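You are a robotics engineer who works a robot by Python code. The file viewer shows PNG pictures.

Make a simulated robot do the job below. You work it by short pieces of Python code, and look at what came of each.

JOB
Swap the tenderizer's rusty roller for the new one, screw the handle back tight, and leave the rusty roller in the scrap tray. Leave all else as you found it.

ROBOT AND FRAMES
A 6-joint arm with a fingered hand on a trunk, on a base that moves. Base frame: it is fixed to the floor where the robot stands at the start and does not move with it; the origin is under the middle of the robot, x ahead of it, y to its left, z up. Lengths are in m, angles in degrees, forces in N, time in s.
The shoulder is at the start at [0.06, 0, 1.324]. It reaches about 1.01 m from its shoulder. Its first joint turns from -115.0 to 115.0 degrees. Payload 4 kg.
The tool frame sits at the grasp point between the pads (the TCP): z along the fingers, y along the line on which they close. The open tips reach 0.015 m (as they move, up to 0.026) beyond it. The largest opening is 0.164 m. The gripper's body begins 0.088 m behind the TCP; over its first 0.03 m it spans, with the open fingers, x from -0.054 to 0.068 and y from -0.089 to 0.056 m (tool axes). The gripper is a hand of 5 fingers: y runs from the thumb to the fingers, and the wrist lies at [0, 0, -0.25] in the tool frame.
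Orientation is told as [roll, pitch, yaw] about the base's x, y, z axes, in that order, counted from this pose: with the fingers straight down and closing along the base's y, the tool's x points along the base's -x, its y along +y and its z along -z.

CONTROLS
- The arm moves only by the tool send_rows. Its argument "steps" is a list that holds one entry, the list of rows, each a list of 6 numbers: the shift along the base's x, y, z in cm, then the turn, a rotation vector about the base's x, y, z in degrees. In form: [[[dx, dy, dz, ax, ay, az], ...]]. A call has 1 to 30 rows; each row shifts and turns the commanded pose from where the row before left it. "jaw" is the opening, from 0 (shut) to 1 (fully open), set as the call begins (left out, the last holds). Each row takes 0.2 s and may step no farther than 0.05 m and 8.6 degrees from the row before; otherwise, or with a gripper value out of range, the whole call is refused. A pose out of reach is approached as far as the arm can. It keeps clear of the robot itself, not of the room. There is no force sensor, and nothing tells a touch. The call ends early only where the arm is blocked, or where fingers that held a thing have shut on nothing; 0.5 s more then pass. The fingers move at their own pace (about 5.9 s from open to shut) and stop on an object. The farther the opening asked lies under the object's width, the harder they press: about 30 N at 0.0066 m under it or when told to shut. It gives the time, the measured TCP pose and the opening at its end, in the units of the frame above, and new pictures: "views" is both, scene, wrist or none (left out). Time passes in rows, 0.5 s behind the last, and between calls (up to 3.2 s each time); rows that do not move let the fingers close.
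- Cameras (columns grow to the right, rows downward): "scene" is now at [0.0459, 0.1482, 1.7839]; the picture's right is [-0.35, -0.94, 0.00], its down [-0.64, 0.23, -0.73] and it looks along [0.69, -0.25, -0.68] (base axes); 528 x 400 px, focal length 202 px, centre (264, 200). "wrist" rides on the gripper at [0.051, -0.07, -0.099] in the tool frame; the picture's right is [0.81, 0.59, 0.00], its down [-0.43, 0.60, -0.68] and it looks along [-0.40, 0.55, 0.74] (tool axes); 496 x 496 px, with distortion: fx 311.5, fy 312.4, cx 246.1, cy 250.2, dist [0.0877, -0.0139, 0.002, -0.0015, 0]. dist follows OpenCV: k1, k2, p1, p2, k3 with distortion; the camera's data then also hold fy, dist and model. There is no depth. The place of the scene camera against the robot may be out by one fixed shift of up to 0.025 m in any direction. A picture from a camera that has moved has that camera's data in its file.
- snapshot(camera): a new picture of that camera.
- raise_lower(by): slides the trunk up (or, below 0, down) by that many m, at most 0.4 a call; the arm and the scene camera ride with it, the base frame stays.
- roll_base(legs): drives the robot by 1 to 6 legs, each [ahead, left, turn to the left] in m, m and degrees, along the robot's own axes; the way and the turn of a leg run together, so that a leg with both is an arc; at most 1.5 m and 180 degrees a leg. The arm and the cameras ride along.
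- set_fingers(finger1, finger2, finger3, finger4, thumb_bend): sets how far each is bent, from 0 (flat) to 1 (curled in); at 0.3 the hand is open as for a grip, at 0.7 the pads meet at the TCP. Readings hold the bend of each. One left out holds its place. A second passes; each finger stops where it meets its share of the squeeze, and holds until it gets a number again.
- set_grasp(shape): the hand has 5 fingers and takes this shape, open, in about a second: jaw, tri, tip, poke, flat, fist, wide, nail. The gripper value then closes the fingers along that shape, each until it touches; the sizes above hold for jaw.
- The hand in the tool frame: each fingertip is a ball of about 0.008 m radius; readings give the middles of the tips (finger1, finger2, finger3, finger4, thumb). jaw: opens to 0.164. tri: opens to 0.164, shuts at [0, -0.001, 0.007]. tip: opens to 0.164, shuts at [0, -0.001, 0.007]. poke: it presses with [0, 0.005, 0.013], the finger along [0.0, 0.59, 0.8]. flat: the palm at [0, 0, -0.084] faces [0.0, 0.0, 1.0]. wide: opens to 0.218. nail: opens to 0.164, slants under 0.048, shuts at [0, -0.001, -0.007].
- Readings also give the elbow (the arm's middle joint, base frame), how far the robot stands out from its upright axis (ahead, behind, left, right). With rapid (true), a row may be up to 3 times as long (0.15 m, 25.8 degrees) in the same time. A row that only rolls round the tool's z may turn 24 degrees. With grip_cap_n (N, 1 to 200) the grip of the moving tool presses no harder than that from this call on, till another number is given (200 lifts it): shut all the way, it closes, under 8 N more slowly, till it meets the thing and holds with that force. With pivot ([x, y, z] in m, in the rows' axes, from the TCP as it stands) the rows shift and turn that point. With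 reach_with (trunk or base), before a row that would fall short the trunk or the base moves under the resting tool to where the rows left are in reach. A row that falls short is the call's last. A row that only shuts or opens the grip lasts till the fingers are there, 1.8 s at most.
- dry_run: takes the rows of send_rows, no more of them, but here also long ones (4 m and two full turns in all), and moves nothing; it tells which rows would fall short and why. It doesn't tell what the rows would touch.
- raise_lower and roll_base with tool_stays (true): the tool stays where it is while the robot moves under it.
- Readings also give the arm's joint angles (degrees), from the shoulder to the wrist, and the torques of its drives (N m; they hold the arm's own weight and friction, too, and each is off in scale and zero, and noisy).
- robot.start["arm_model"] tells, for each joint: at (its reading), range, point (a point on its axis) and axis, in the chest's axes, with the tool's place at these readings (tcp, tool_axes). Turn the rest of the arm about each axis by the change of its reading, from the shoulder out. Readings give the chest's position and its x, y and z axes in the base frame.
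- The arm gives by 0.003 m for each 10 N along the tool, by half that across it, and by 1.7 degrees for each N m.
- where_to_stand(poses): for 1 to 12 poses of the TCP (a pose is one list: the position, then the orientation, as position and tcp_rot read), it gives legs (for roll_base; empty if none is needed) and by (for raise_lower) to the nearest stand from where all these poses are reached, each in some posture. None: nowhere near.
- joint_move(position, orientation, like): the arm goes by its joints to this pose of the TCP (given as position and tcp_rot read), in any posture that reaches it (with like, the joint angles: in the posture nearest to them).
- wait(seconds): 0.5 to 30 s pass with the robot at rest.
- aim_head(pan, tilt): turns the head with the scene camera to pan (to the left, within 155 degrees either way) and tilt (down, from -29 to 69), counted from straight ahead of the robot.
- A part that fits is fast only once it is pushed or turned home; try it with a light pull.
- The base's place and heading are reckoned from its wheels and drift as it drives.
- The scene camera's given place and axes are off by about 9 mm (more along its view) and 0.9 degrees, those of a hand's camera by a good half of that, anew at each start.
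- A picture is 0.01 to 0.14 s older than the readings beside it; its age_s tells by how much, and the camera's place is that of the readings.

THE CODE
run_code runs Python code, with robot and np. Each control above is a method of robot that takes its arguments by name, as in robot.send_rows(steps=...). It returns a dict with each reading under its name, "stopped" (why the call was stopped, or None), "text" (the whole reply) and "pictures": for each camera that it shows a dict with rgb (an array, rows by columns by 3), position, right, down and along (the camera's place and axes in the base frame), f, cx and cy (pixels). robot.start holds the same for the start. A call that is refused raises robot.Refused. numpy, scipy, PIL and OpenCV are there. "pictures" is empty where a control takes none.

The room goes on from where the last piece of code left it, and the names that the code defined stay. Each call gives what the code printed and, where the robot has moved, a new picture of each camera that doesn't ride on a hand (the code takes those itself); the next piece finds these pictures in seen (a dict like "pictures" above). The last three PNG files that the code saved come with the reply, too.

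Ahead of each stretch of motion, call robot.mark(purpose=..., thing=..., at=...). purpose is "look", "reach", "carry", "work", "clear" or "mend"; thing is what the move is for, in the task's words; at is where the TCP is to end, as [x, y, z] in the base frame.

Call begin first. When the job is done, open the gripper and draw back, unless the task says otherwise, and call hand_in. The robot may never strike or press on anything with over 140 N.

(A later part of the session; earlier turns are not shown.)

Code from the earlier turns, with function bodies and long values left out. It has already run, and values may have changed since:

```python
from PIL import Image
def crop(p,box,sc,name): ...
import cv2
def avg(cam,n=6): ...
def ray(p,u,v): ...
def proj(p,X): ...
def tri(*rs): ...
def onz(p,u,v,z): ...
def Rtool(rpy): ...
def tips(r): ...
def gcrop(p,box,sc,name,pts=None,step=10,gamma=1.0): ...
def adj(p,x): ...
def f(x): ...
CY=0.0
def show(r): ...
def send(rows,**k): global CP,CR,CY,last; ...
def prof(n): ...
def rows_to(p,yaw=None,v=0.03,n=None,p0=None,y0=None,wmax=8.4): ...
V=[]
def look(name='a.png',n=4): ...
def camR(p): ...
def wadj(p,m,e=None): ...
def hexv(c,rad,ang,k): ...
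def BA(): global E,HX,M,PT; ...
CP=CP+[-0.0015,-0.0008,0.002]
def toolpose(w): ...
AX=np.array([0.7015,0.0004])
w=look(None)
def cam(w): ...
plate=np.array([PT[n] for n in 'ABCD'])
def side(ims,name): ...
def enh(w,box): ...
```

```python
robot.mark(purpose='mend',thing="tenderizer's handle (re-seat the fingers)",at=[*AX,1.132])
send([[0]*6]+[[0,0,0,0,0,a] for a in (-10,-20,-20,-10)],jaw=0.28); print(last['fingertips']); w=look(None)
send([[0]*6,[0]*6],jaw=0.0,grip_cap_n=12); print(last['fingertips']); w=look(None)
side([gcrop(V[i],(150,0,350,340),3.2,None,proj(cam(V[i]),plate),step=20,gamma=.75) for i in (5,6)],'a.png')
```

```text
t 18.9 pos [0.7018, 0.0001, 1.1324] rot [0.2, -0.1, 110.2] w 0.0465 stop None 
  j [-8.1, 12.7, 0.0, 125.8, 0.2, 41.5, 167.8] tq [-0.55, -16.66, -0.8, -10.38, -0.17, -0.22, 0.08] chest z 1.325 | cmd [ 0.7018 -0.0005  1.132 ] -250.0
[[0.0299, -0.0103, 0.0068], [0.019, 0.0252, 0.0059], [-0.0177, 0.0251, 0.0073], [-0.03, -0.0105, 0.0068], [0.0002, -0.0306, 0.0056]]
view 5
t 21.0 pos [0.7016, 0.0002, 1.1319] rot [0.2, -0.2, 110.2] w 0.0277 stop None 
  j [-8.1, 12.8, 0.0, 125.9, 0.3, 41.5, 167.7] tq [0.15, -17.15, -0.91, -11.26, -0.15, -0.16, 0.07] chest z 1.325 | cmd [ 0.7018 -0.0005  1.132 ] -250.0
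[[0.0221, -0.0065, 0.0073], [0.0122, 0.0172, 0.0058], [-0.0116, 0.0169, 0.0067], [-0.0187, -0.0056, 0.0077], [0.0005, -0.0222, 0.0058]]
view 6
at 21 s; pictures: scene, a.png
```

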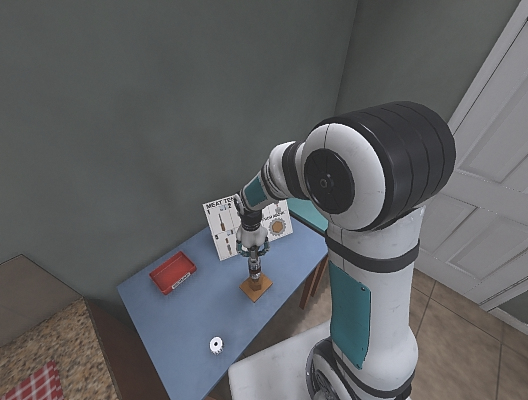

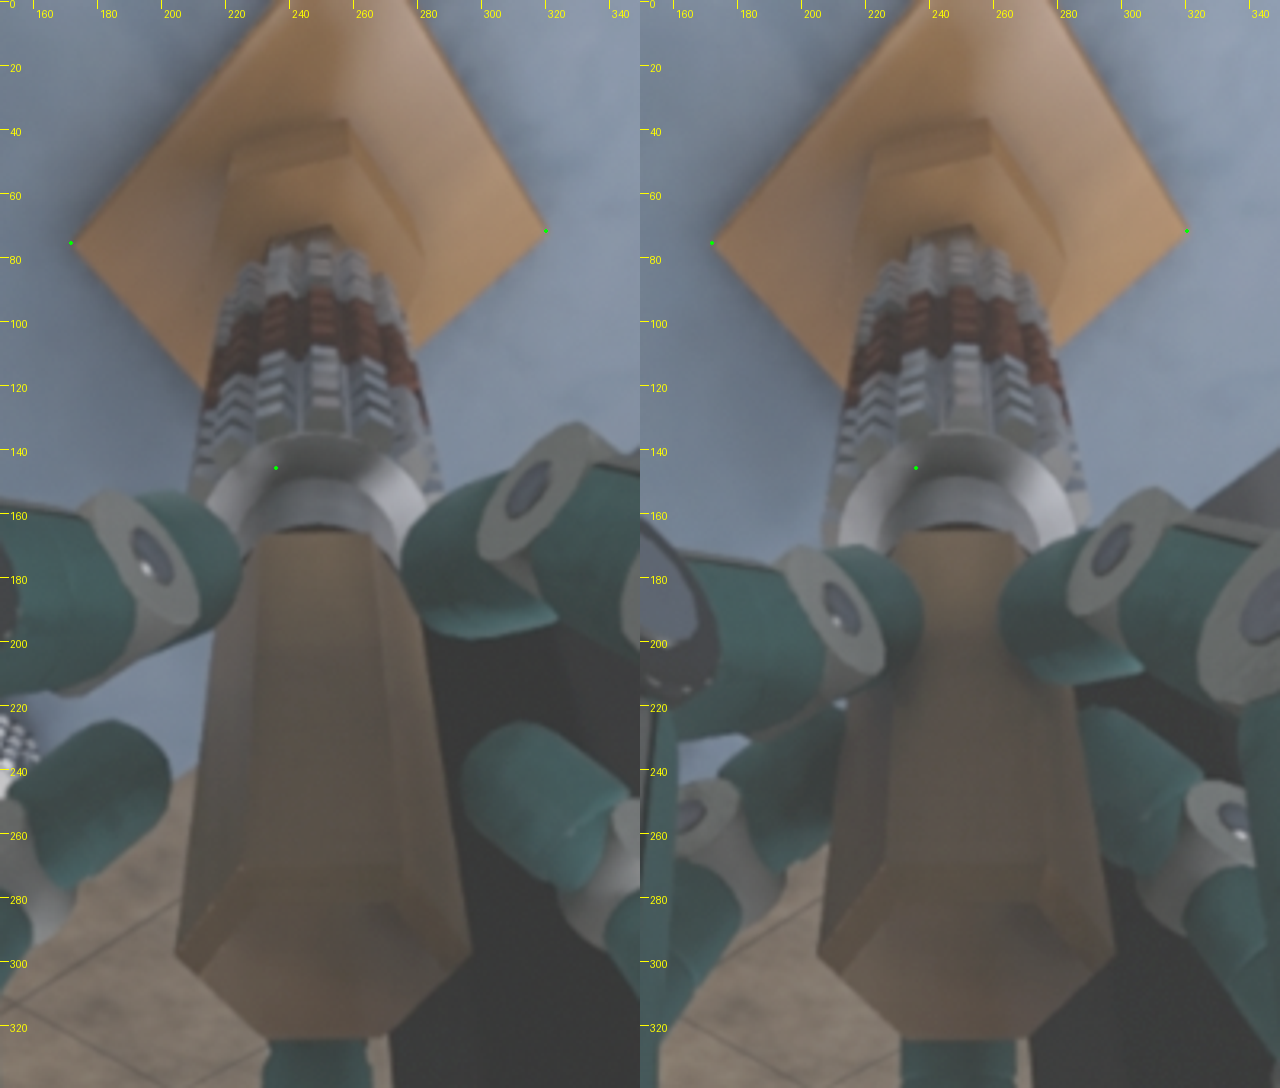

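```python
robot.mark(purpose='work',thing="tenderizer's handle (unscrew)",at=[*AX,1.134])
def turn(ang,dz=0,wmax=20,**k):
    rows=rows_to(CP+[0,0,dz],CY+ang,wmax=wmax)
    try: return send(rows,**k)
    except robot.Refused as e:
        print('refused',e); return send(rows,rapid=True,**k)
turn(180,0.0007); print(last['fingertips']); w=look(None)
def cmp(ids,box=(150,0,350,340),sc=3.2,name='a.png',step=20,pts=None): side([gcrop(V[i],box,sc,None,proj(cam(V[i]),plate if pts is None else pts),step=step,gamma=.75) for i in ids],name)
cmp((6,7))
```

```text
t 23.9 pos [0.7028, -0.0011, 1.1325] rot [-0.1, -0.2, -70.2] w 0.0273 stop None 
  j [-8.3, 12.5, 0.0, 126.0, -0.2, 41.4, -11.3] tq [-0.81, -19.38, -1.25, -12.9, 0.02, 0.36, 0.0] chest z 1.3248 | cmd [ 0.7018 -0.0005  1.1327] -70.0
[[0.0221, -0.0065, 0.0073], [0.0122, 0.0172, 0.0058], [-0.0116, 0.0169, 0.0067], [-0.018, -0.0059, 0.0069], [0.0005, -0.0222, 0.0058]]
view 7
at 24 s; pictures: scene, a.png
```

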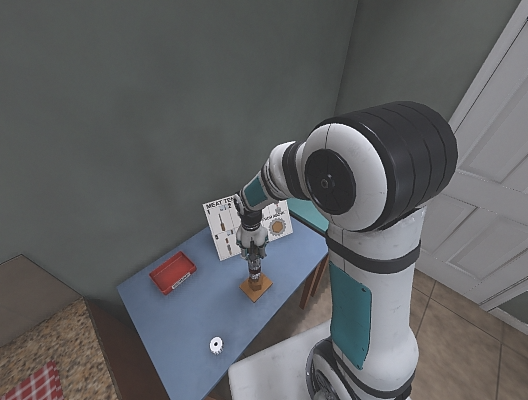

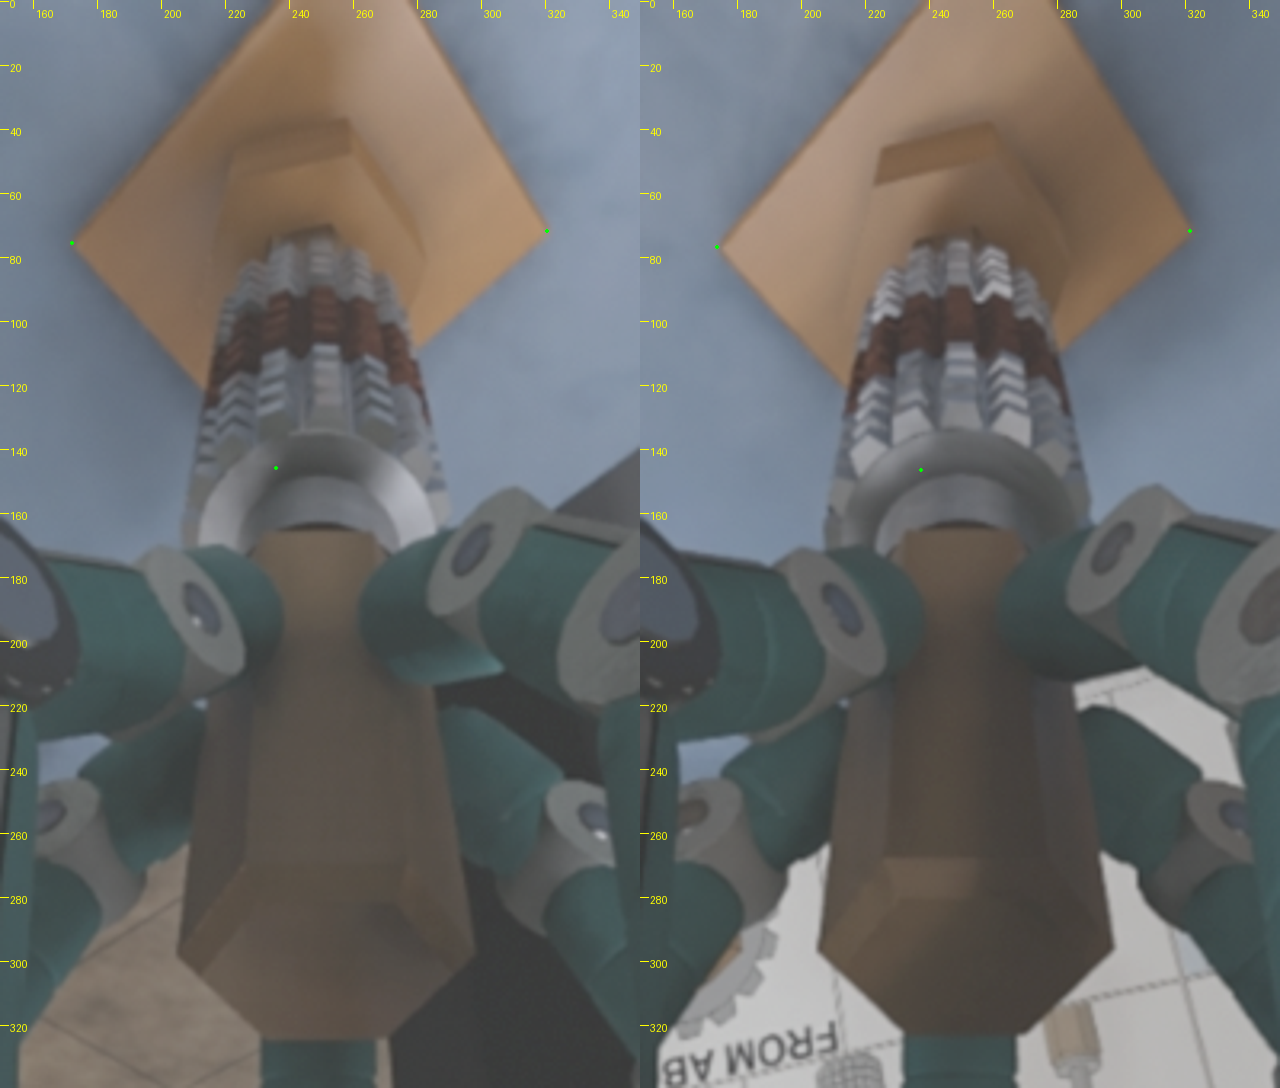

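```python
rows=rows_to(CP+[0,0,0.0005],CY+150,wmax=20)+[[0,0,0.15,0,0,0],[0,0,0.15,0,0,0]]
send(rows); print(last['fingertips']); w=look(None); cmp((7,8))
def profile(ids,u=250,v0=60,v1=340):
    for i in ids:
        a=V[i]['rgb'][v0:v1,u-2:u+3].astype(float).mean(1); g=np.linalg.norm(np.gradient(a,axis=0),axis=1); out=[]
        for k in range(1,len(g)-1):
            if g[k]>5 and g[k]>=g[k-1] and g[k]>g[k+1]: out.append((round(v0+k+.5*(g[k-1]-g[k+1])/(g[k-1]-2*g[k]+g[k+1]),1),int(g[k])))
        print(i,[(float(a),b) for a,b in out])
profile((2,5,6,7,8))
```

```text
t 26.6 pos [0.7018, 0.0001, 1.1335] rot [0.0, -0.5, 79.9] w 0.027 stop None 
  j [-8.0, 12.1, 0.0, 126.3, 0.6, 41.4, -162.4] tq [0.23, -22.32, -1.2, -14.37, -0.2, 0.06, 0.07] chest z 1.3248 | cmd [ 0.7018 -0.0005  1.1362] 80.0
[[0.0221, -0.0065, 0.0073], [0.0134, 0.016, 0.006], [-0.0103, 0.0156, 0.0062], [-0.018, -0.0059, 0.0069], [0.0005, -0.0222, 0.0058]]
view 8
2 [(68.6, 11), (72.1, 11), (75.2, 13), (79.7, 9), (81.9, 14), (84.2, 16), (88.1, 13), (91.0, 7), (92.9, 5), (99.2, 5), (101.9, 8), (106.0, 37), (108.9, 8), (111.0, 6), (113.8, 20), (116.4, 20), (119.0, 26), (122.0, 31), (125.0, 26), (132.2, 14), (134.5, 11), (140.5, 5), (147.3, 8), (161.5, 28), (164.1, 20), (323.8, 9)]
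5 [(69.8, 17), (74.9, 17), (78.9, 13), (80.7, 16), (85.7, 21), (90.0, 8), (94.9, 7), (97.0, 5), (101.1, 7), (103.8, 9), (107.8, 42), (110.1, 20), (113.0, 20), (117.9, 6), (120.8, 24), (123.5, 23), (126.6, 21), (133.8, 8), (136.1, 8), (149.1, 14), (163.1, 30), (166.0, 26), (324.1, 11)]
6 [(69.6, 14), (74.3, 15), (78.1, 7), (80.0, 11), (82.3, 5), (85.1, 17), (88.9, 14), (100.5, 5), (103.0, 8), (107.1, 47), (109.8, 19), (112.3, 19), (114.8, 10), (117.3, 7), (120.0, 12), (122.7, 8), (126.0, 10), (133.1, 9), (135.2, 22), (148.4, 19), (162.6, 35), (165.3, 26), (324.6, 11)]
7 [(74.8, 31), (81.2, 10), (82.9, 9), (88.7, 33), (106.7, 34), (108.7, 26), (111.7, 25), (114.1, 23), (117.0, 25), (125.0, 13), (132.9, 21), (148.0, 16), (161.9, 31), (164.9, 17), (267.5, 6), (323.2, 5)]
8 [(70.7, 10), (76.6, 9), (90.5, 11), (105.6, 6), (110.0, 12), (115.4, 5), (124.0, 5), (128.6, 8), (130.9, 12), (133.1, 19), (137.1, 6), (141.5, 7), (142.8, 7), (161.1, 41), (164.2, 28)]
at 27 s; pictures: scene, a.png
```

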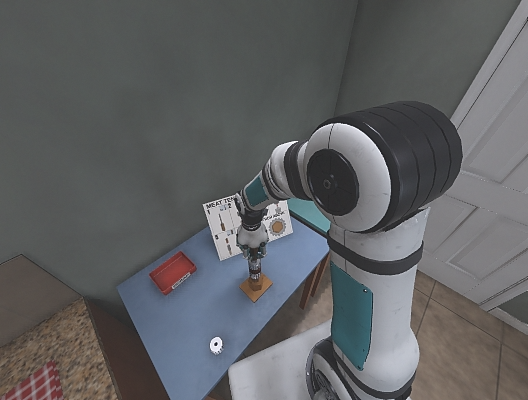

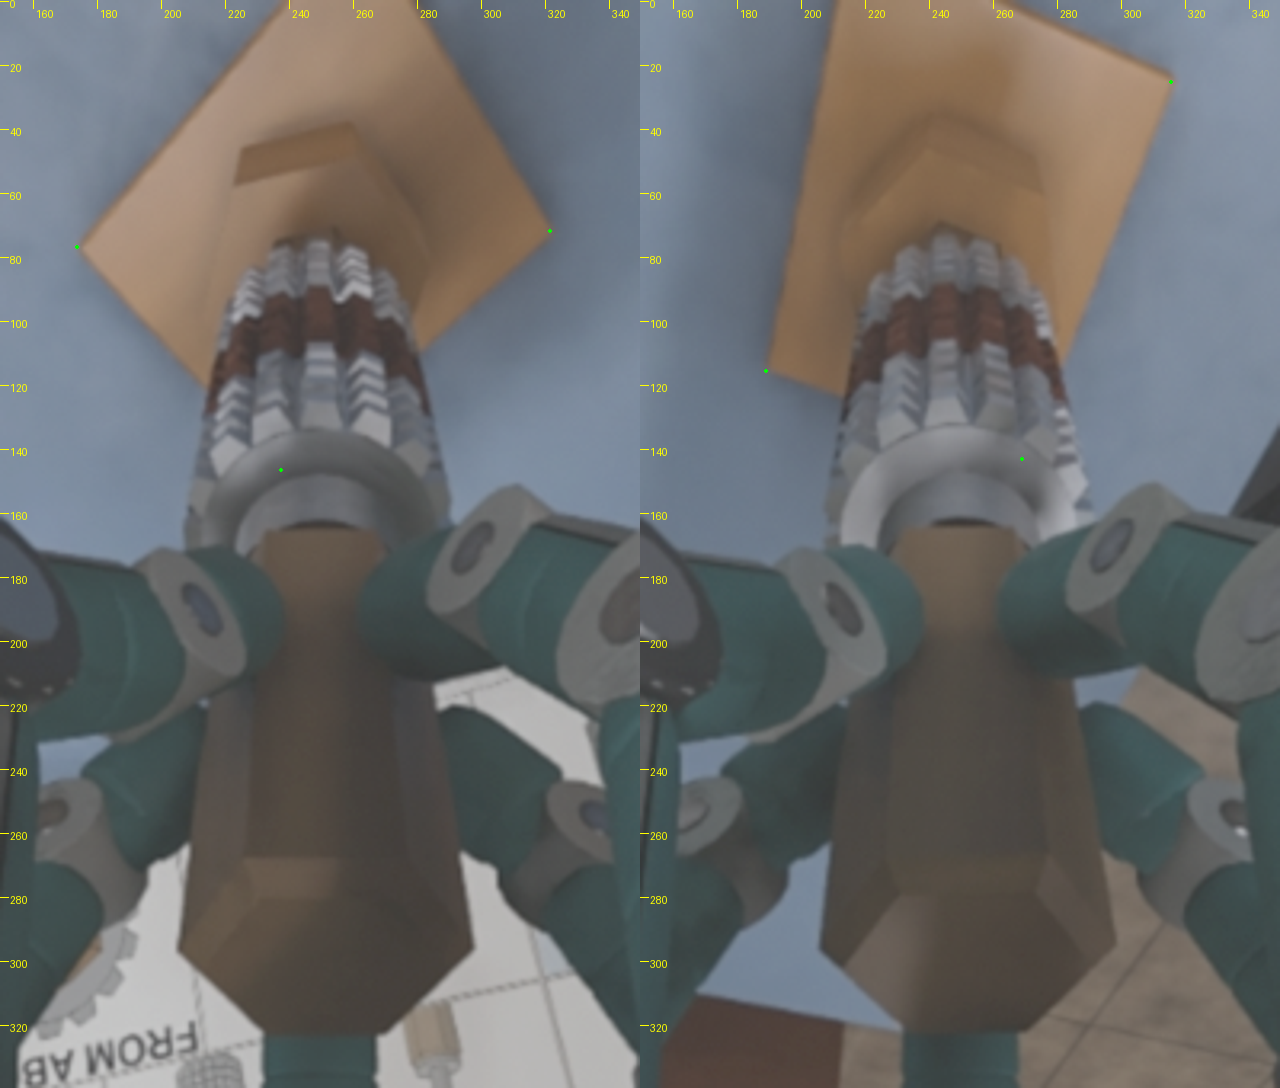

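```python
def rewind(ang,dz=0):
    return send([[0,0,dz*100,0,0,0],[0]*6]+rows_to(CP,CY+ang,wmax=23.9),jaw=0.29)
rewind(-324,-0.003); w=look(None)
send([[0]*6],jaw=0.0,grip_cap_n=12); print(last['fingertips']); w=look(None)
cmp((9,10)); profile((9,10))
```

```text
t 31.1 pos [0.7019, 0.0002, 1.1334] rot [0.3, -0.1, 116.1] w 0.0484 stop None 
  j [-8.1, 12.6, 0.0, 125.6, 0.2, 42.1, 161.9] tq [-0.16, -16.51, -0.88, -10.31, -0.18, -0.2, 0.04] chest z 1.3248 | cmd [ 0.7018 -0.0005  1.1332] -244.0
view 9
t 33.0 pos [0.702, 0.0002, 1.133] rot [0.3, -0.1, 116.2] w 0.0266 stop None 
  j [-8.1, 12.7, 0.0, 125.7, 0.3, 42.0, 161.9] tq [-0.38, -17.19, -1.29, -10.99, -0.11, -0.16, 0.05] chest z 1.3248 | cmd [ 0.7018 -0.0005  1.1332] -244.0
[[0.0195, -0.0064, 0.0063], [0.0115, 0.0171, 0.0068], [-0.0133, 0.018, 0.006], [-0.0212, -0.0072, 0.0058], [0.0, -0.0208, 0.0052]]
view 10
9 [(68.4, 9), (72.6, 12), (80.0, 7), (83.7, 9), (87.5, 15), (96.8, 5), (105.5, 32), (110.3, 9), (113.0, 29), (115.6, 24), (118.4, 22), (121.2, 21), (124.2, 18), (131.1, 8), (133.6, 13), (147.9, 6), (161.2, 8), (324.0, 7)]
10 [(68.8, 12), (72.8, 11), (75.6, 8), (79.0, 7), (81.3, 8), (84.4, 10), (88.2, 16), (97.8, 5), (106.9, 30), (111.9, 11), (113.9, 5), (117.0, 5), (119.7, 5), (136.4, 6), (139.6, 6), (149.2, 22), (163.2, 17), (326.9, 8)]
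at 33 s; pictures: scene, a.png
```

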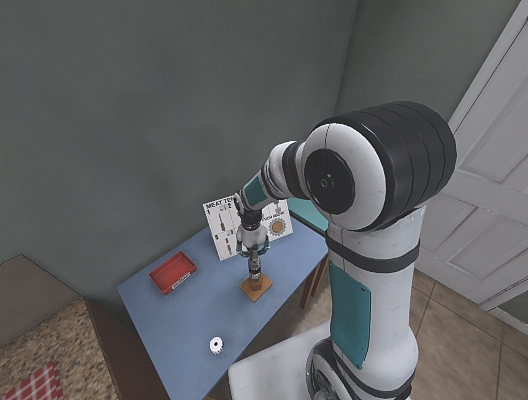

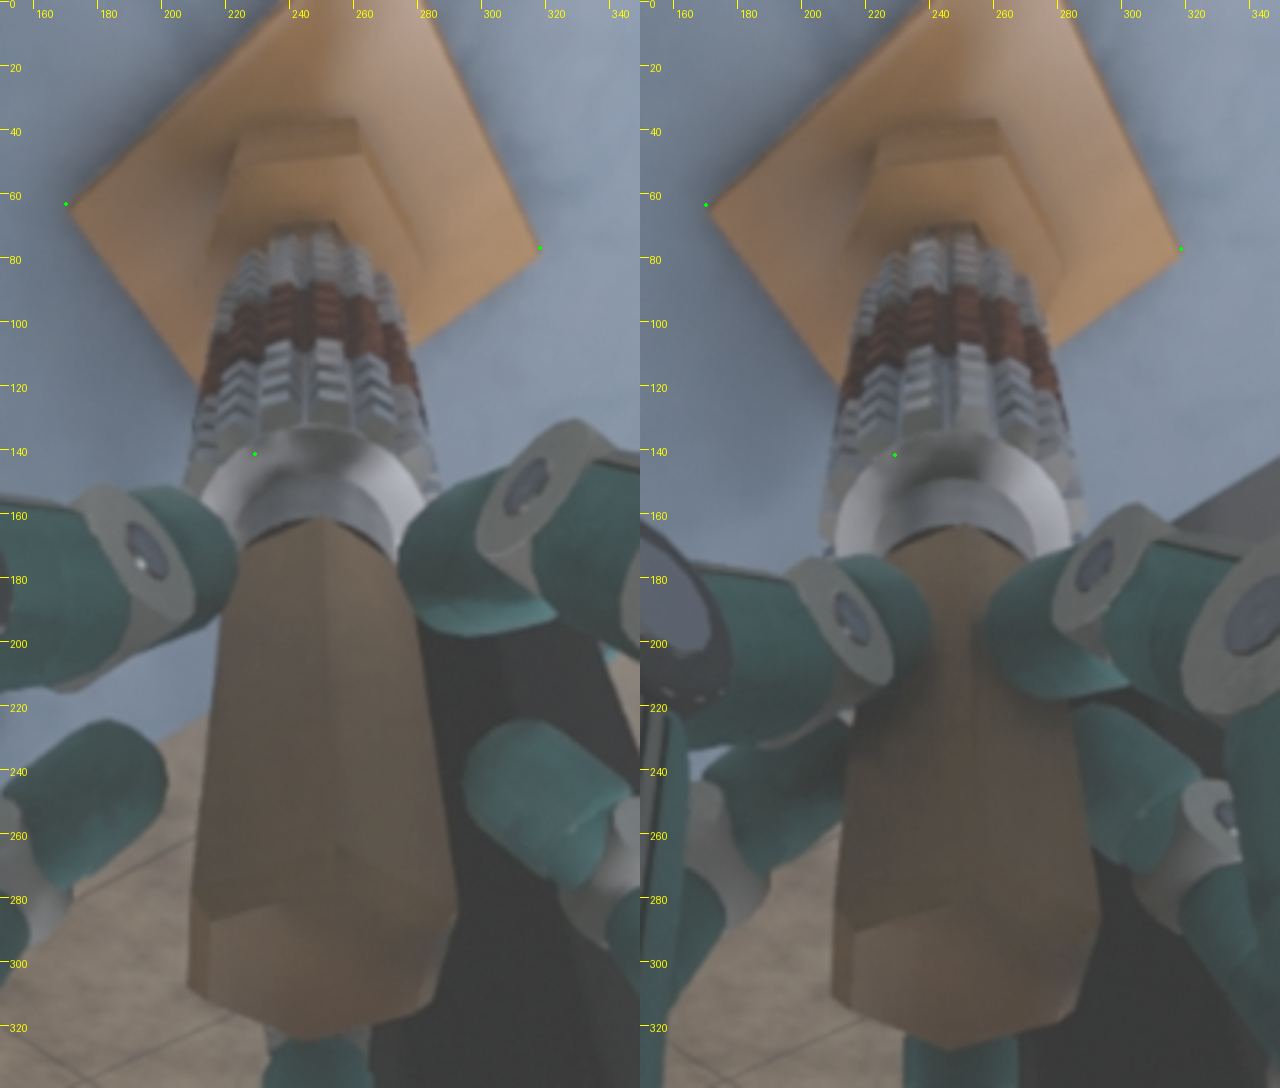

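```python
turn(184,0.0032,wmax=23); print(last['fingertips']); w=look(None); cmp((10,11)); profile((10,11))
```

```text
t 35.3 pos [0.7018, 0.0002, 1.1339] rot [0.1, -0.1, -59.8] w 0.0259 stop None 
  j [-8.2, 12.1, 0.0, 126.2, 0.1, 41.4, -22.0] tq [0.31, -19.45, -1.02, -13.59, -0.45, 0.19, 0.08] chest z 1.3248 | cmd [ 0.7018 -0.0005  1.1364] -60.0
[[0.0195, -0.0064, 0.0063], [0.0115, 0.0171, 0.0068], [-0.0133, 0.018, 0.006], [-0.0209, -0.007, 0.0074], [0.0, -0.0208, 0.0052]]
view 11
10 [(68.8, 12), (72.8, 11), (75.6, 8), (79.0, 7), (81.3, 8), (84.4, 10), (88.2, 16), (97.8, 5), (106.9, 30), (111.9, 11), (113.9, 5), (117.0, 5), (119.7, 5), (136.4, 6), (139.6, 6), (149.2, 22), (163.2, 17), (326.9, 8)]
11 [(61.8, 5), (75.6, 27), (78.5, 10), (81.9, 16), (84.1, 9), (87.2, 6), (91.3, 25), (108.1, 10), (110.9, 11), (115.5, 9), (130.5, 10), (135.1, 31), (146.2, 21), (150.2, 8), (163.3, 8), (325.7, 7)]
at 35 s; pictures: scene, a.png
```

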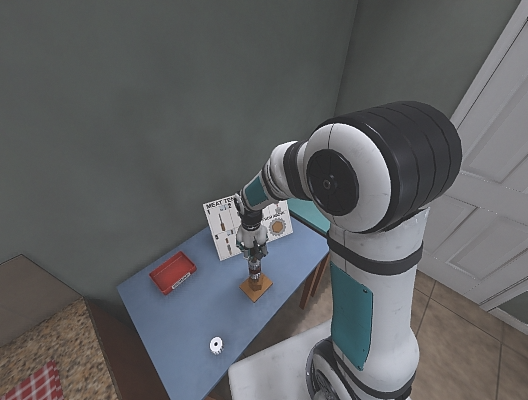

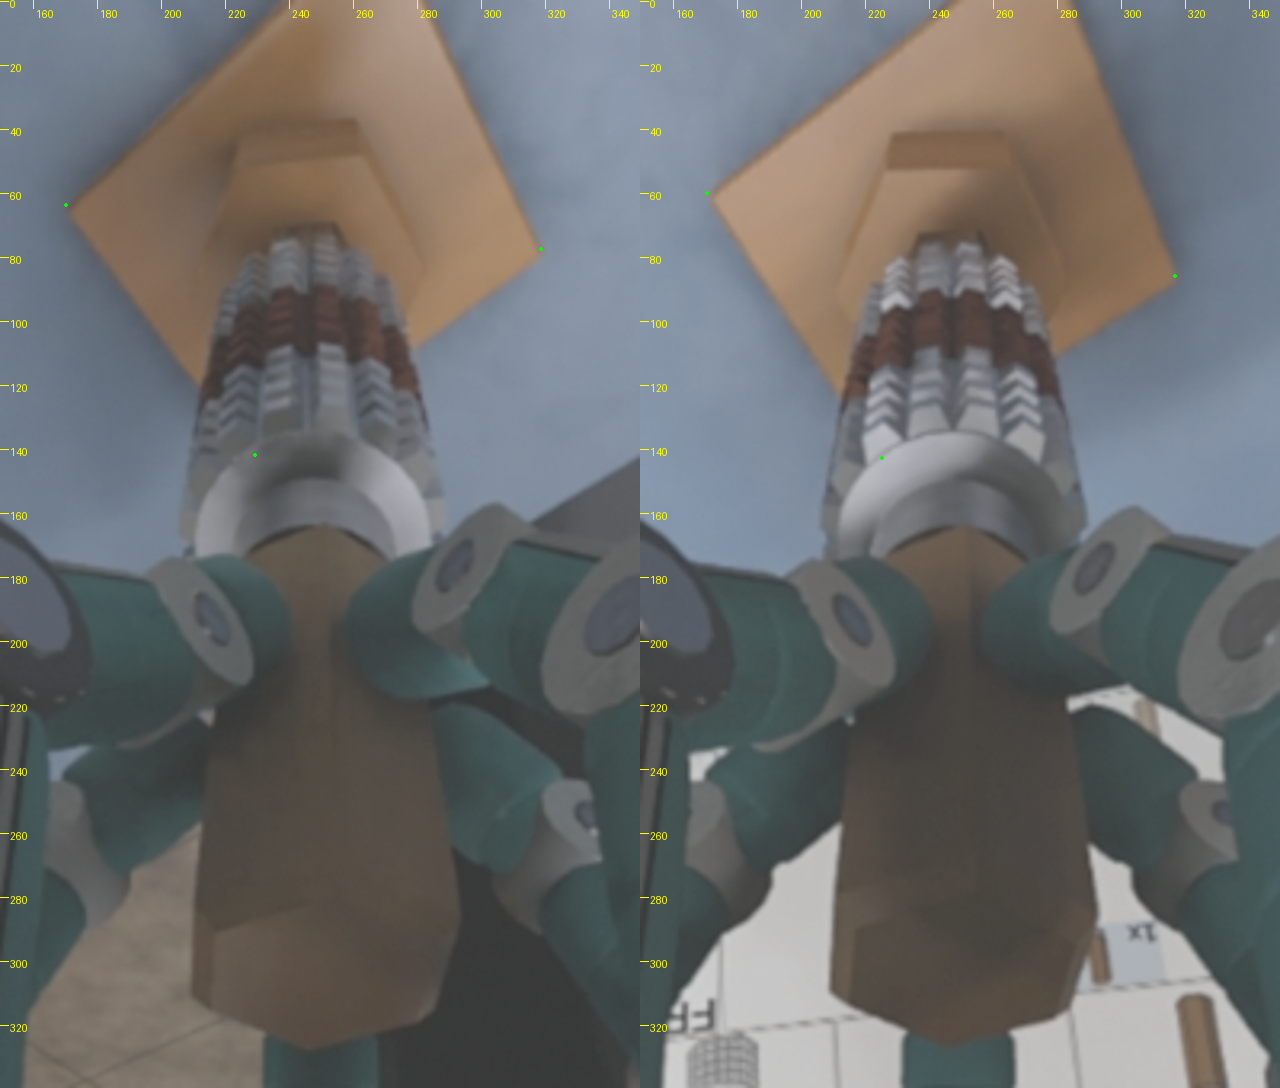

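```python
turn(146,0.001,wmax=23); print(last['fingertips']); w=look(None); cmp((11,12)); profile((11,12))
```

```text
t 37.4 pos [0.703, 0.0009, 1.1345] rot [-0.1, -0.2, 86.1] w 0.0259 stop None 
  j [-8.1, 12.1, 0.0, 126.0, 0.4, 41.7, -168.2] tq [-0.42, -21.08, -1.26, -14.91, -0.01, -0.1, -0.02] chest z 1.3248 | cmd [ 0.7018 -0.0005  1.1374] 86.0
[[0.0195, -0.0064, 0.0063], [0.0115, 0.0171, 0.0068], [-0.0133, 0.018, 0.006], [-0.0209, -0.007, 0.0074], [0.0, -0.0208, 0.0052]]
view 12
11 [(61.8, 5), (75.6, 27), (78.5, 10), (81.9, 16), (84.1, 9), (87.2, 6), (91.3, 25), (108.1, 10), (110.9, 11), (115.5, 9), (130.5, 10), (135.1, 31), (146.2, 21), (150.2, 8), (163.3, 8), (325.7, 7)]
12 [(70.3, 10), (74.3, 10), (81.2, 8), (82.8, 7), (85.2, 10), (89.2, 12), (106.9, 33), (110.5, 7), (112.0, 15), (114.4, 7), (117.3, 7), (125.6, 16), (133.0, 25), (143.3, 7), (149.4, 18), (163.2, 20), (279.2, 5)]
at 37 s; pictures: scene, a.png
```

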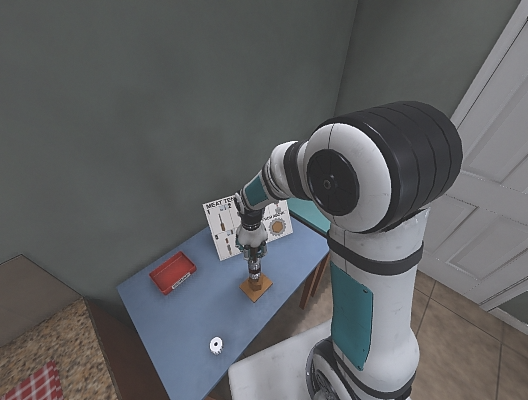

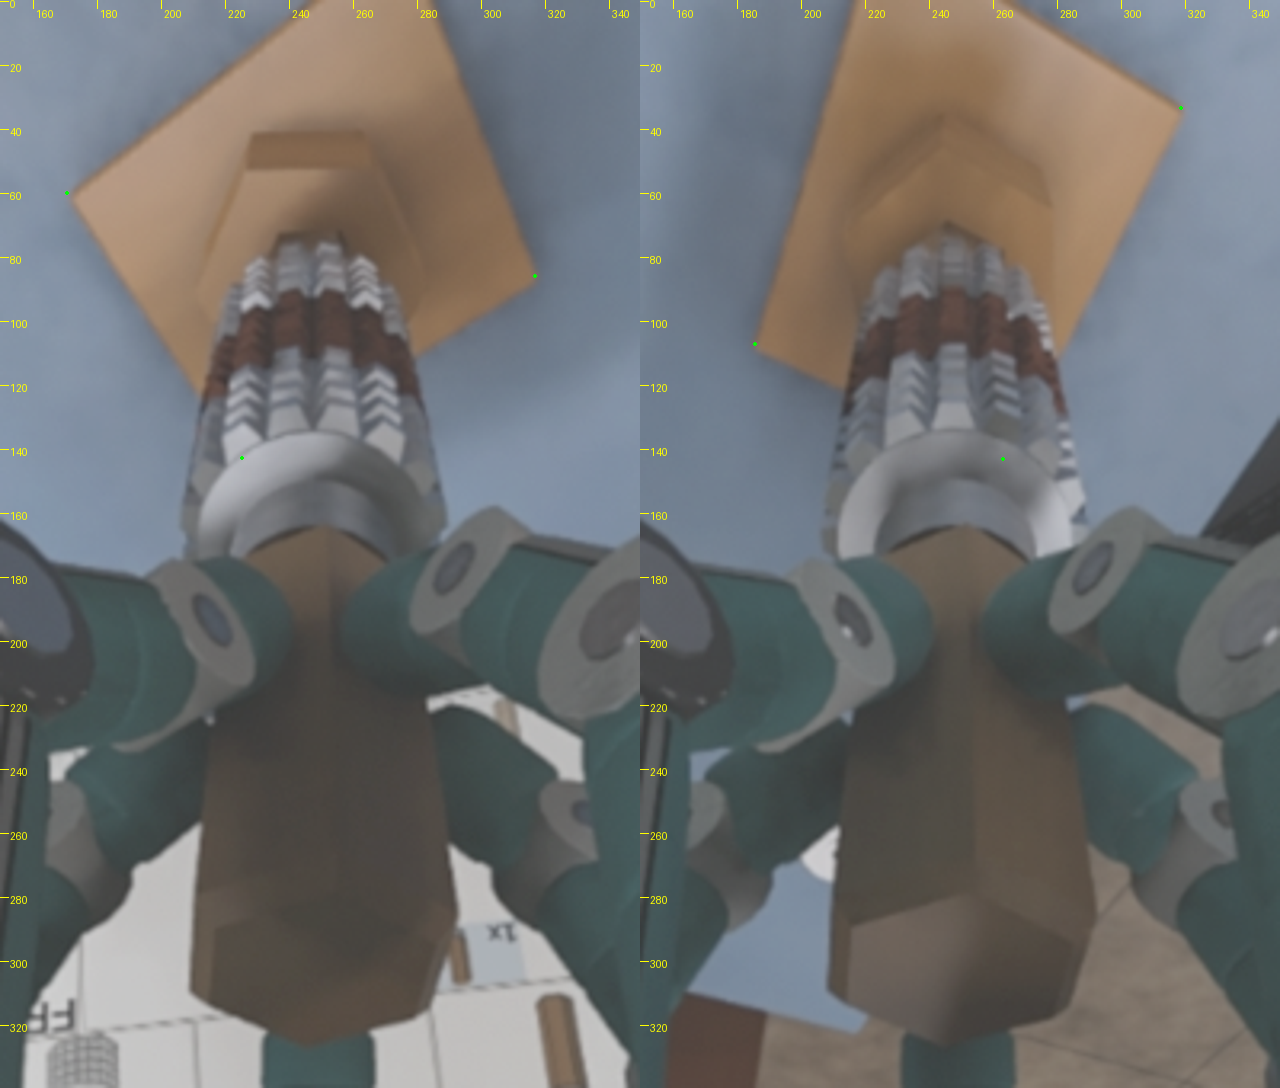

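```python
rewind(-336,-0.003); w=look(None)
send([[0]*6],jaw=0.0,grip_cap_n=12); print(last['fingertips'])
turn(190,0.0035,wmax=23); print(last['fingertips']); w=look(None); cmp((13,14)); profile((2,13,14))
```

```text
t 41.4 pos [0.7028, 0.0012, 1.1349] rot [0.0, 0.0, 109.8] w 0.0482 stop None 
  j [-8.2, 12.3, 0.0, 125.8, 0.3, 41.9, 168.1] tq [-0.43, -16.75, -0.96, -11.28, 0.0, -0.17, 0.1] chest z 1.3237 | cmd [ 0.7018 -0.0005  1.1344] -250.0
view 13
t 43.1 pos [0.7033, 0.0012, 1.1344] rot [0.1, -0.2, 110.2] w 0.0232 stop None 
  j [-8.2, 12.4, 0.0, 125.8, 0.2, 41.9, 167.9] tq [0.21, -17.12, -1.22, -9.91, -0.14, 0.11, 0.06] chest z 1.3237 | cmd [ 0.7018 -0.0005  1.1344] -250.0
[[0.0208, -0.0066, 0.0074], [0.0123, 0.0176, 0.0085], [-0.0125, 0.0171, 0.0063], [-0.0199, -0.0062, 0.0066], [0.0007, -0.0211, 0.0077]]
t 45.5 pos [0.7035, 0.0013, 1.1354] rot [0.2, 0.0, -60.1] w 0.0241 stop None 
  j [-8.2, 12.0, 0.0, 126.1, 0.0, 41.7, -21.7] tq [-0.4, -21.44, -0.93, -15.06, -0.28, -0.11, 0.04] chest z 1.3249 | cmd [ 0.7018 -0.0005  1.1379] -60.0
[[0.0208, -0.0066, 0.0074], [0.0115, 0.0172, 0.0067], [-0.0127, 0.0175, 0.006], [-0.0194, -0.0061, 0.0059], [0.0007, -0.0211, 0.0077]]
view 14
2 [(68.6, 11), (72.1, 11), (75.2, 13), (79.7, 9), (81.9, 14), (84.2, 16), (88.1, 13), (91.0, 7), (92.9, 5), (99.2, 5), (101.9, 8), (106.0, 37), (108.9, 8), (111.0, 6), (113.8, 20), (116.4, 20), (119.0, 26), (122.0, 31), (125.0, 26), (132.2, 14), (134.5, 11), (140.5, 5), (147.3, 8), (161.5, 28), (164.1, 20), (323.8, 9)]
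13 [(69.2, 11), (73.7, 13), (79.0, 5), (82.1, 5), (84.1, 9), (88.2, 16), (93.0, 7), (95.0, 7), (97.0, 5), (101.3, 6), (105.4, 37), (107.9, 10), (110.2, 9), (112.9, 29), (115.4, 29), (118.0, 26), (120.9, 29), (123.7, 34), (132.9, 14), (147.5, 22), (161.6, 33), (164.3, 23), (321.0, 10)]
14 [(74.2, 23), (77.0, 11), (80.8, 5), (83.0, 6), (85.4, 7), (90.5, 18), (109.3, 14), (113.9, 5), (118.9, 5), (129.6, 12), (133.5, 14), (144.5, 17), (149.0, 15), (162.8, 27), (165.7, 18), (322.9, 7), (337.2, 7)]
at 46 s; pictures: scene, a.png
```

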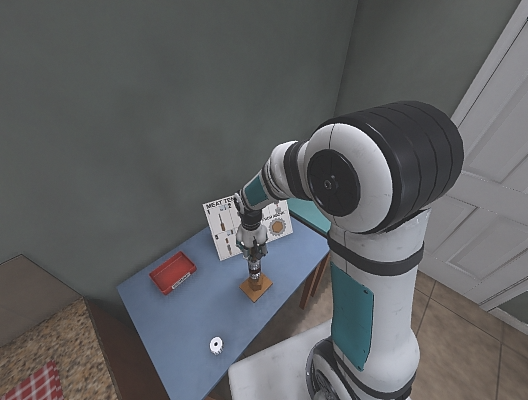

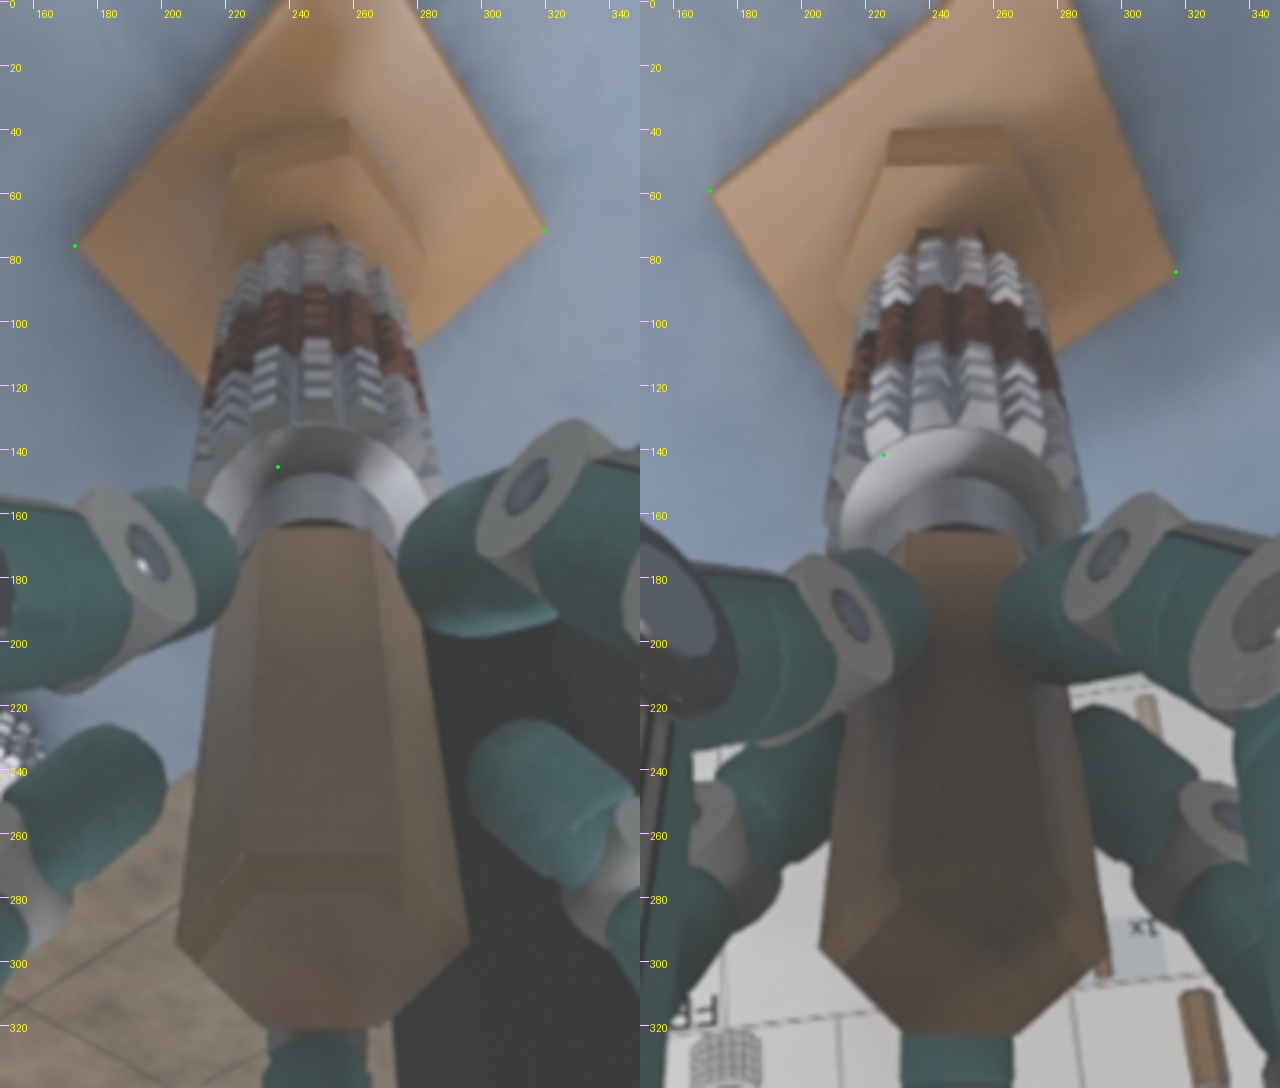

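```python
turn(146,0.0005,wmax=23); print(last['fingertips']); w=look(None); cmp((8,12,15),box=(200,90,300,190),sc=5); profile((8,12,15))
```

```text
t 47.5 pos [0.7023, 0.0002, 1.1368] rot [-0.1, -0.1, 86.0] w 0.0241 stop None 
  j [-8.1, 11.9, 0.0, 126.0, 0.3, 41.8, -168.1] tq [-0.49, -19.97, -0.78, -13.6, -0.18, -0.1, 0.03] chest z 1.3249 | cmd [ 0.7018 -0.0005  1.1384] 86.0
[[0.0207, -0.0058, 0.0071], [0.0115, 0.0172, 0.0067], [-0.0109, 0.0159, 0.006], [-0.0194, -0.0061, 0.0059], [0.0007, -0.0211, 0.0077]]
view 15
8 [(70.7, 10), (76.6, 9), (90.5, 11), (105.6, 6), (110.0, 12), (115.4, 5), (124.0, 5), (128.6, 8), (130.9, 12), (133.1, 19), (137.1, 6), (141.5, 7), (142.8, 7), (161.1, 41), (164.2, 28)]
12 [(70.3, 10), (74.3, 10), (81.2, 8), (82.8, 7), (85.2, 10), (89.2, 12), (106.9, 33), (110.5, 7), (112.0, 15), (114.4, 7), (117.3, 7), (125.6, 16), (133.0, 25), (143.3, 7), (149.4, 18), (163.2, 20), (279.2, 5)]
15 [(70.1, 8), (73.9, 9), (80.8, 11), (84.8, 11), (88.8, 10), (105.8, 36), (108.6, 9), (110.9, 10), (113.2, 21), (115.7, 24), (118.2, 11), (121.2, 14), (131.2, 21), (143.1, 6), (148.8, 15), (162.7, 38), (165.4, 21), (279.7, 7)]
at 47 s; pictures: scene, a.png
```

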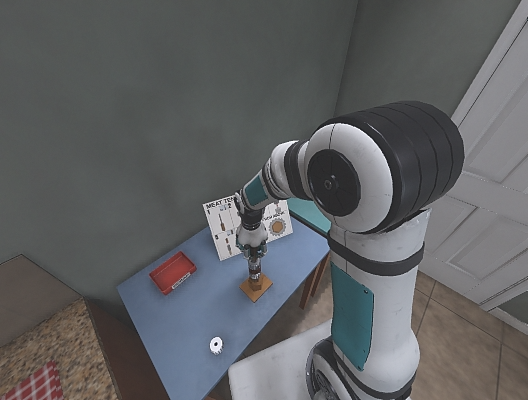

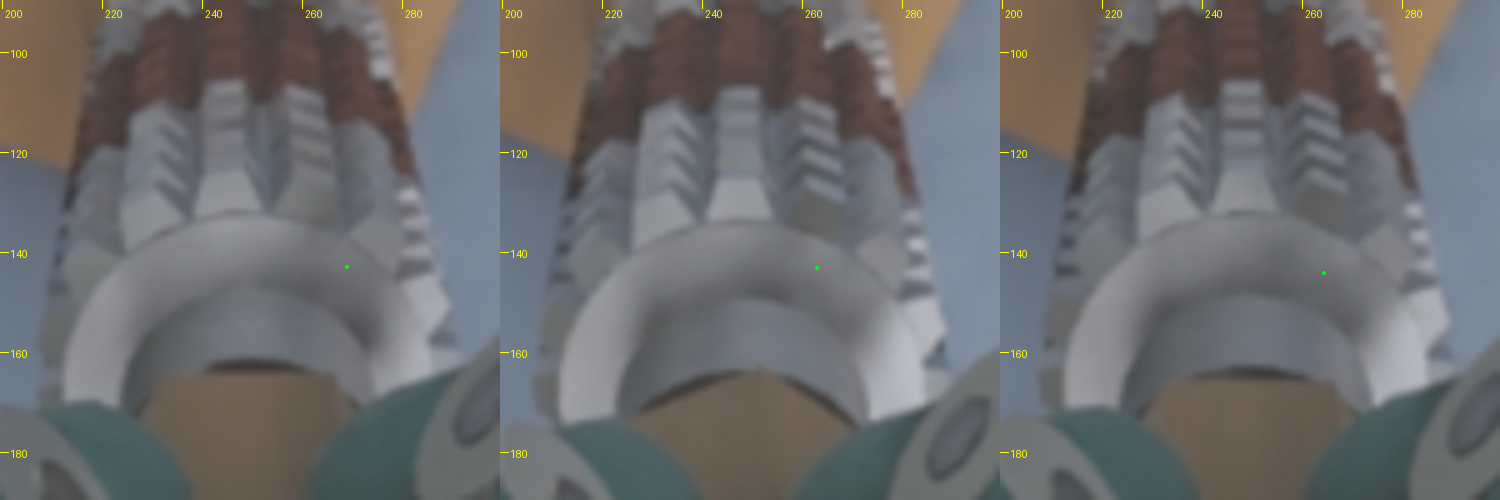

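```python
send([[0,0,0.25,0,0,0]]); w=look(None); profile((15,16))
```

```text
t 48.0 pos [0.7018, 0.0, 1.1372] rot [0.0, 0.0, 86.0] w 0.0238 stop None 
  j [-8.1, 11.8, 0.0, 126.1, 0.2, 42.0, -168.0] tq [0.21, -22.55, -1.32, -15.0, -0.06, 0.2, 0.03] chest z 1.3248 | cmd [ 0.7018 -0.0005  1.1409] 86.0
view 16
15 [(70.1, 8), (73.9, 9), (80.8, 11), (84.8, 11), (88.8, 10), (105.8, 36), (108.6, 9), (110.9, 10), (113.2, 21), (115.7, 24), (118.2, 11), (121.2, 14), (131.2, 21), (143.1, 6), (148.8, 15), (162.7, 38), (165.4, 21), (279.7, 7)]
16 [(70.6, 9), (74.8, 8), (80.1, 7), (81.7, 8), (84.2, 13), (87.9, 7), (105.3, 25), (108.2, 7), (110.0, 14), (112.7, 14), (115.2, 15), (117.9, 18), (120.7, 23), (130.8, 19), (144.4, 9), (148.2, 31), (162.0, 40), (165.0, 21), (278.7, 6)]
at 48 s; pictures: scene
```

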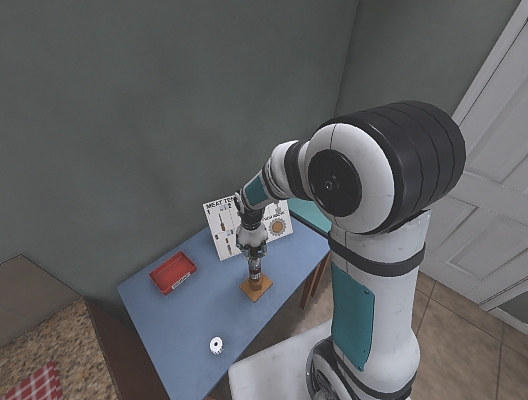

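```python
rewind(-336,-0.0055); w=look(None)
send([[0]*6],jaw=0.0,grip_cap_n=12); print(last['fingertips'])
turn(190,0.004,wmax=23); print(last['fingertips']); w=look(None); cmp((17,18)); profile((13,14,17,18))
```

```text
t 51.9 pos [0.7026, -0.0012, 1.1365] rot [0.1, -0.5, 110.0] w 0.0473 stop None 
  j [-7.8, 12.2, 0.0, 125.8, 0.7, 42.2, 167.3] tq [-0.19, -17.08, -0.93, -10.8, -0.19, -0.23, 0.04] chest z 1.3237 | cmd [ 0.7018 -0.0005  1.1354] -250.0
view 17
t 53.5 pos [0.7019, -0.0006, 1.1346] rot [0.3, -0.4, 110.0] w 0.0268 stop None 
  j [-7.9, 12.4, 0.0, 125.6, 0.6, 42.3, 167.4] tq [-0.05, -17.09, -1.06, -12.39, -0.13, -0.25, 0.06] chest z 1.3237 | cmd [ 0.7018 -0.0005  1.1354] -250.0
[[0.0188, -0.0077, 0.0063], [0.0126, 0.0163, 0.0068], [-0.0131, 0.0166, 0.0068], [-0.02, -0.0076, 0.0068], [-0.0002, -0.0214, 0.0056]]
t 55.9 pos [0.7023, 0.001, 1.1375] rot [-0.1, -0.4, -60.0] w 0.027 stop None 
  j [-8.4, 11.8, 0.0, 126.1, -0.4, 41.8, -21.3] tq [-0.04, -21.04, -0.7, -14.13, -0.39, 0.14, 0.08] chest z 1.3241 | cmd [ 0.7018 -0.0005  1.1394] -60.0
[[0.0196, -0.0066, 0.006], [0.0118, 0.0169, 0.0067], [-0.0135, 0.0168, 0.0073], [-0.02, -0.0076, 0.0068], [-0.0001, -0.0201, 0.0062]]
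view 18
13 [(69.2, 11), (73.7, 13), (79.0, 5), (82.1, 5), (84.1, 9), (88.2, 16), (93.0, 7), (95.0, 7), (97.0, 5), (101.3, 6), (105.4, 37), (107.9, 10), (110.2, 9), (112.9, 29), (115.4, 29), (118.0, 26), (120.9, 29), (123.7, 34), (132.9, 14), (147.5, 22), (161.6, 33), (164.3, 23), (321.0, 10)]
14 [(74.2, 23), (77.0, 11), (80.8, 5), (83.0, 6), (85.4, 7), (90.5, 18), (109.3, 14), (113.9, 5), (118.9, 5), (129.6, 12), (133.5, 14), (144.5, 17), (149.0, 15), (162.8, 27), (165.7, 18), (322.9, 7), (337.2, 7)]
17 [(67.7, 9), (72.4, 10), (86.8, 20), (96.0, 5), (98.1, 6), (100.5, 6), (104.7, 23), (109.1, 8), (112.0, 7), (114.4, 11), (117.3, 21), (120.1, 26), (122.9, 30), (132.2, 6), (147.8, 21), (161.7, 26), (164.1, 16), (324.8, 10)]
18 [(69.8, 8), (73.8, 19), (84.7, 5), (89.5, 18), (108.3, 14), (112.3, 6), (118.9, 5), (127.9, 11), (132.7, 24), (144.0, 20), (148.9, 16), (162.7, 12), (164.7, 6), (325.2, 6), (336.7, 7)]
at 56 s; pictures: scene, a.png
```

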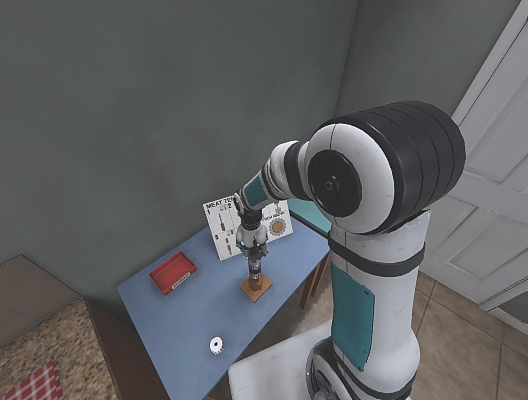

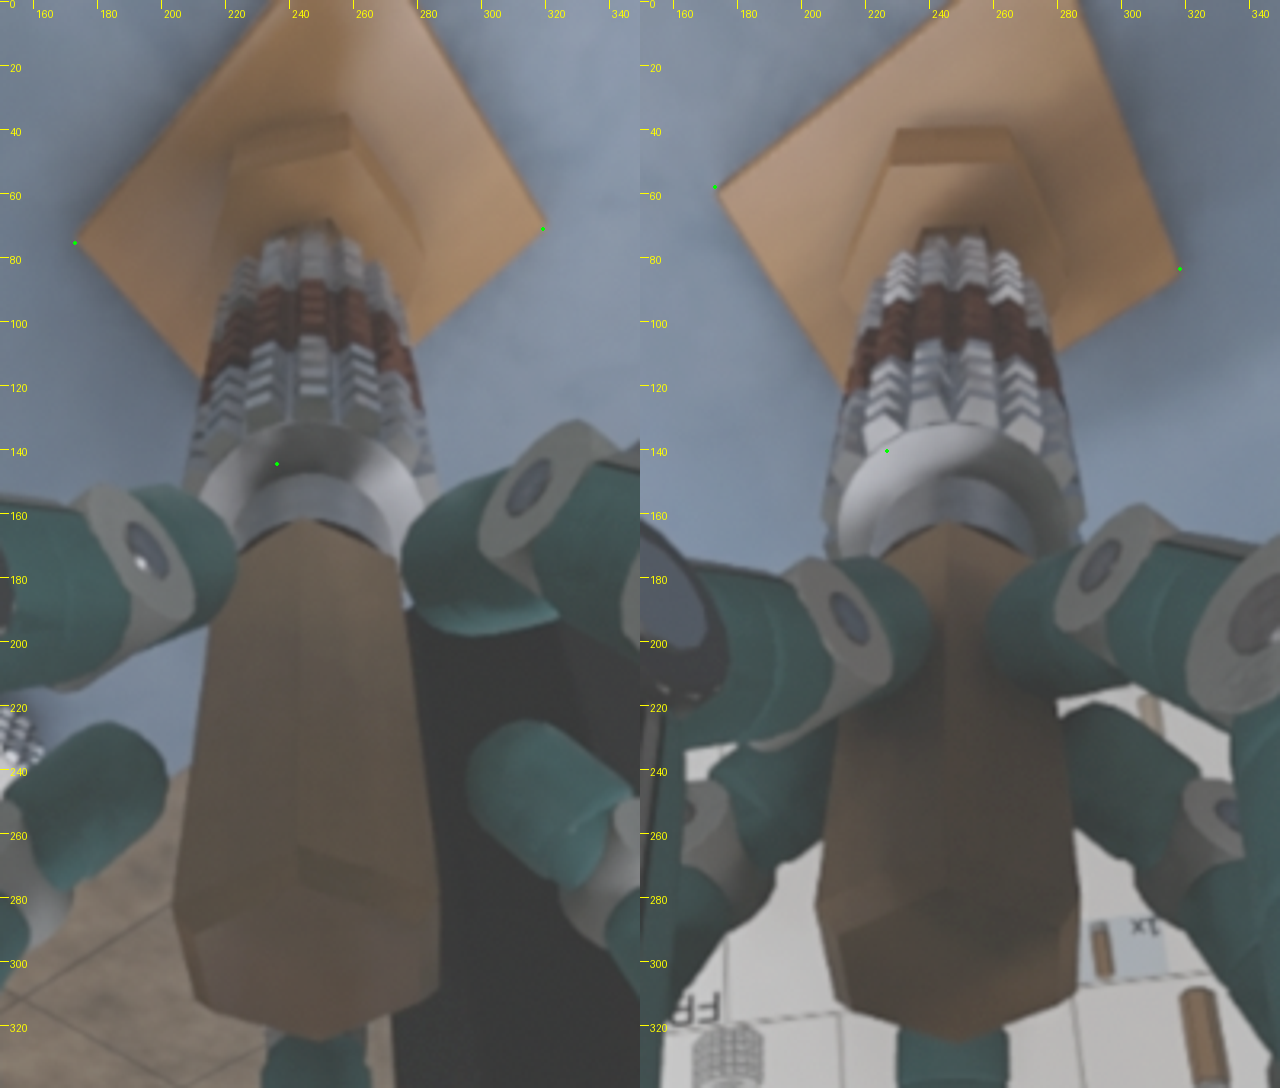

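```python
turn(146,0.0015,wmax=23); w=look(None); profile((12,15,19)); cmp((12,15,19),box=(200,90,300,190),sc=5)
```

```text
t 57.8 pos [0.7024, 0.0003, 1.1379] rot [0.1, 0.1, 85.9] w 0.0254 stop None 
  j [-8.3, 11.8, 0.0, 125.8, -0.1, 42.4, -167.6] tq [-0.35, -21.56, -1.07, -14.93, -0.04, -0.46, 0.05] chest z 1.3241 | cmd [ 0.7018 -0.0005  1.1409] 86.0
view 19
12 [(70.3, 10), (74.3, 10), (81.2, 8), (82.8, 7), (85.2, 10), (89.2, 12), (106.9, 33), (110.5, 7), (112.0, 15), (114.4, 7), (117.3, 7), (125.6, 16), (133.0, 25), (143.3, 7), (149.4, 18), (163.2, 20), (279.2, 5)]
15 [(70.1, 8), (73.9, 9), (80.8, 11), (84.8, 11), (88.8, 10), (105.8, 36), (108.6, 9), (110.9, 10), (113.2, 21), (115.7, 24), (118.2, 11), (121.2, 14), (131.2, 21), (143.1, 6), (148.8, 15), (162.7, 38), (165.4, 21), (279.7, 7)]
19 [(70.4, 8), (75.7, 6), (77.6, 5), (84.3, 7), (87.7, 8), (90.8, 5), (105.2, 18), (110.0, 16), (112.7, 6), (115.0, 8), (117.7, 14), (120.5, 16), (127.6, 7), (130.7, 17), (136.6, 5), (145.1, 6), (149.0, 26), (162.8, 22)]
at 58 s; pictures: scene, a.png
```

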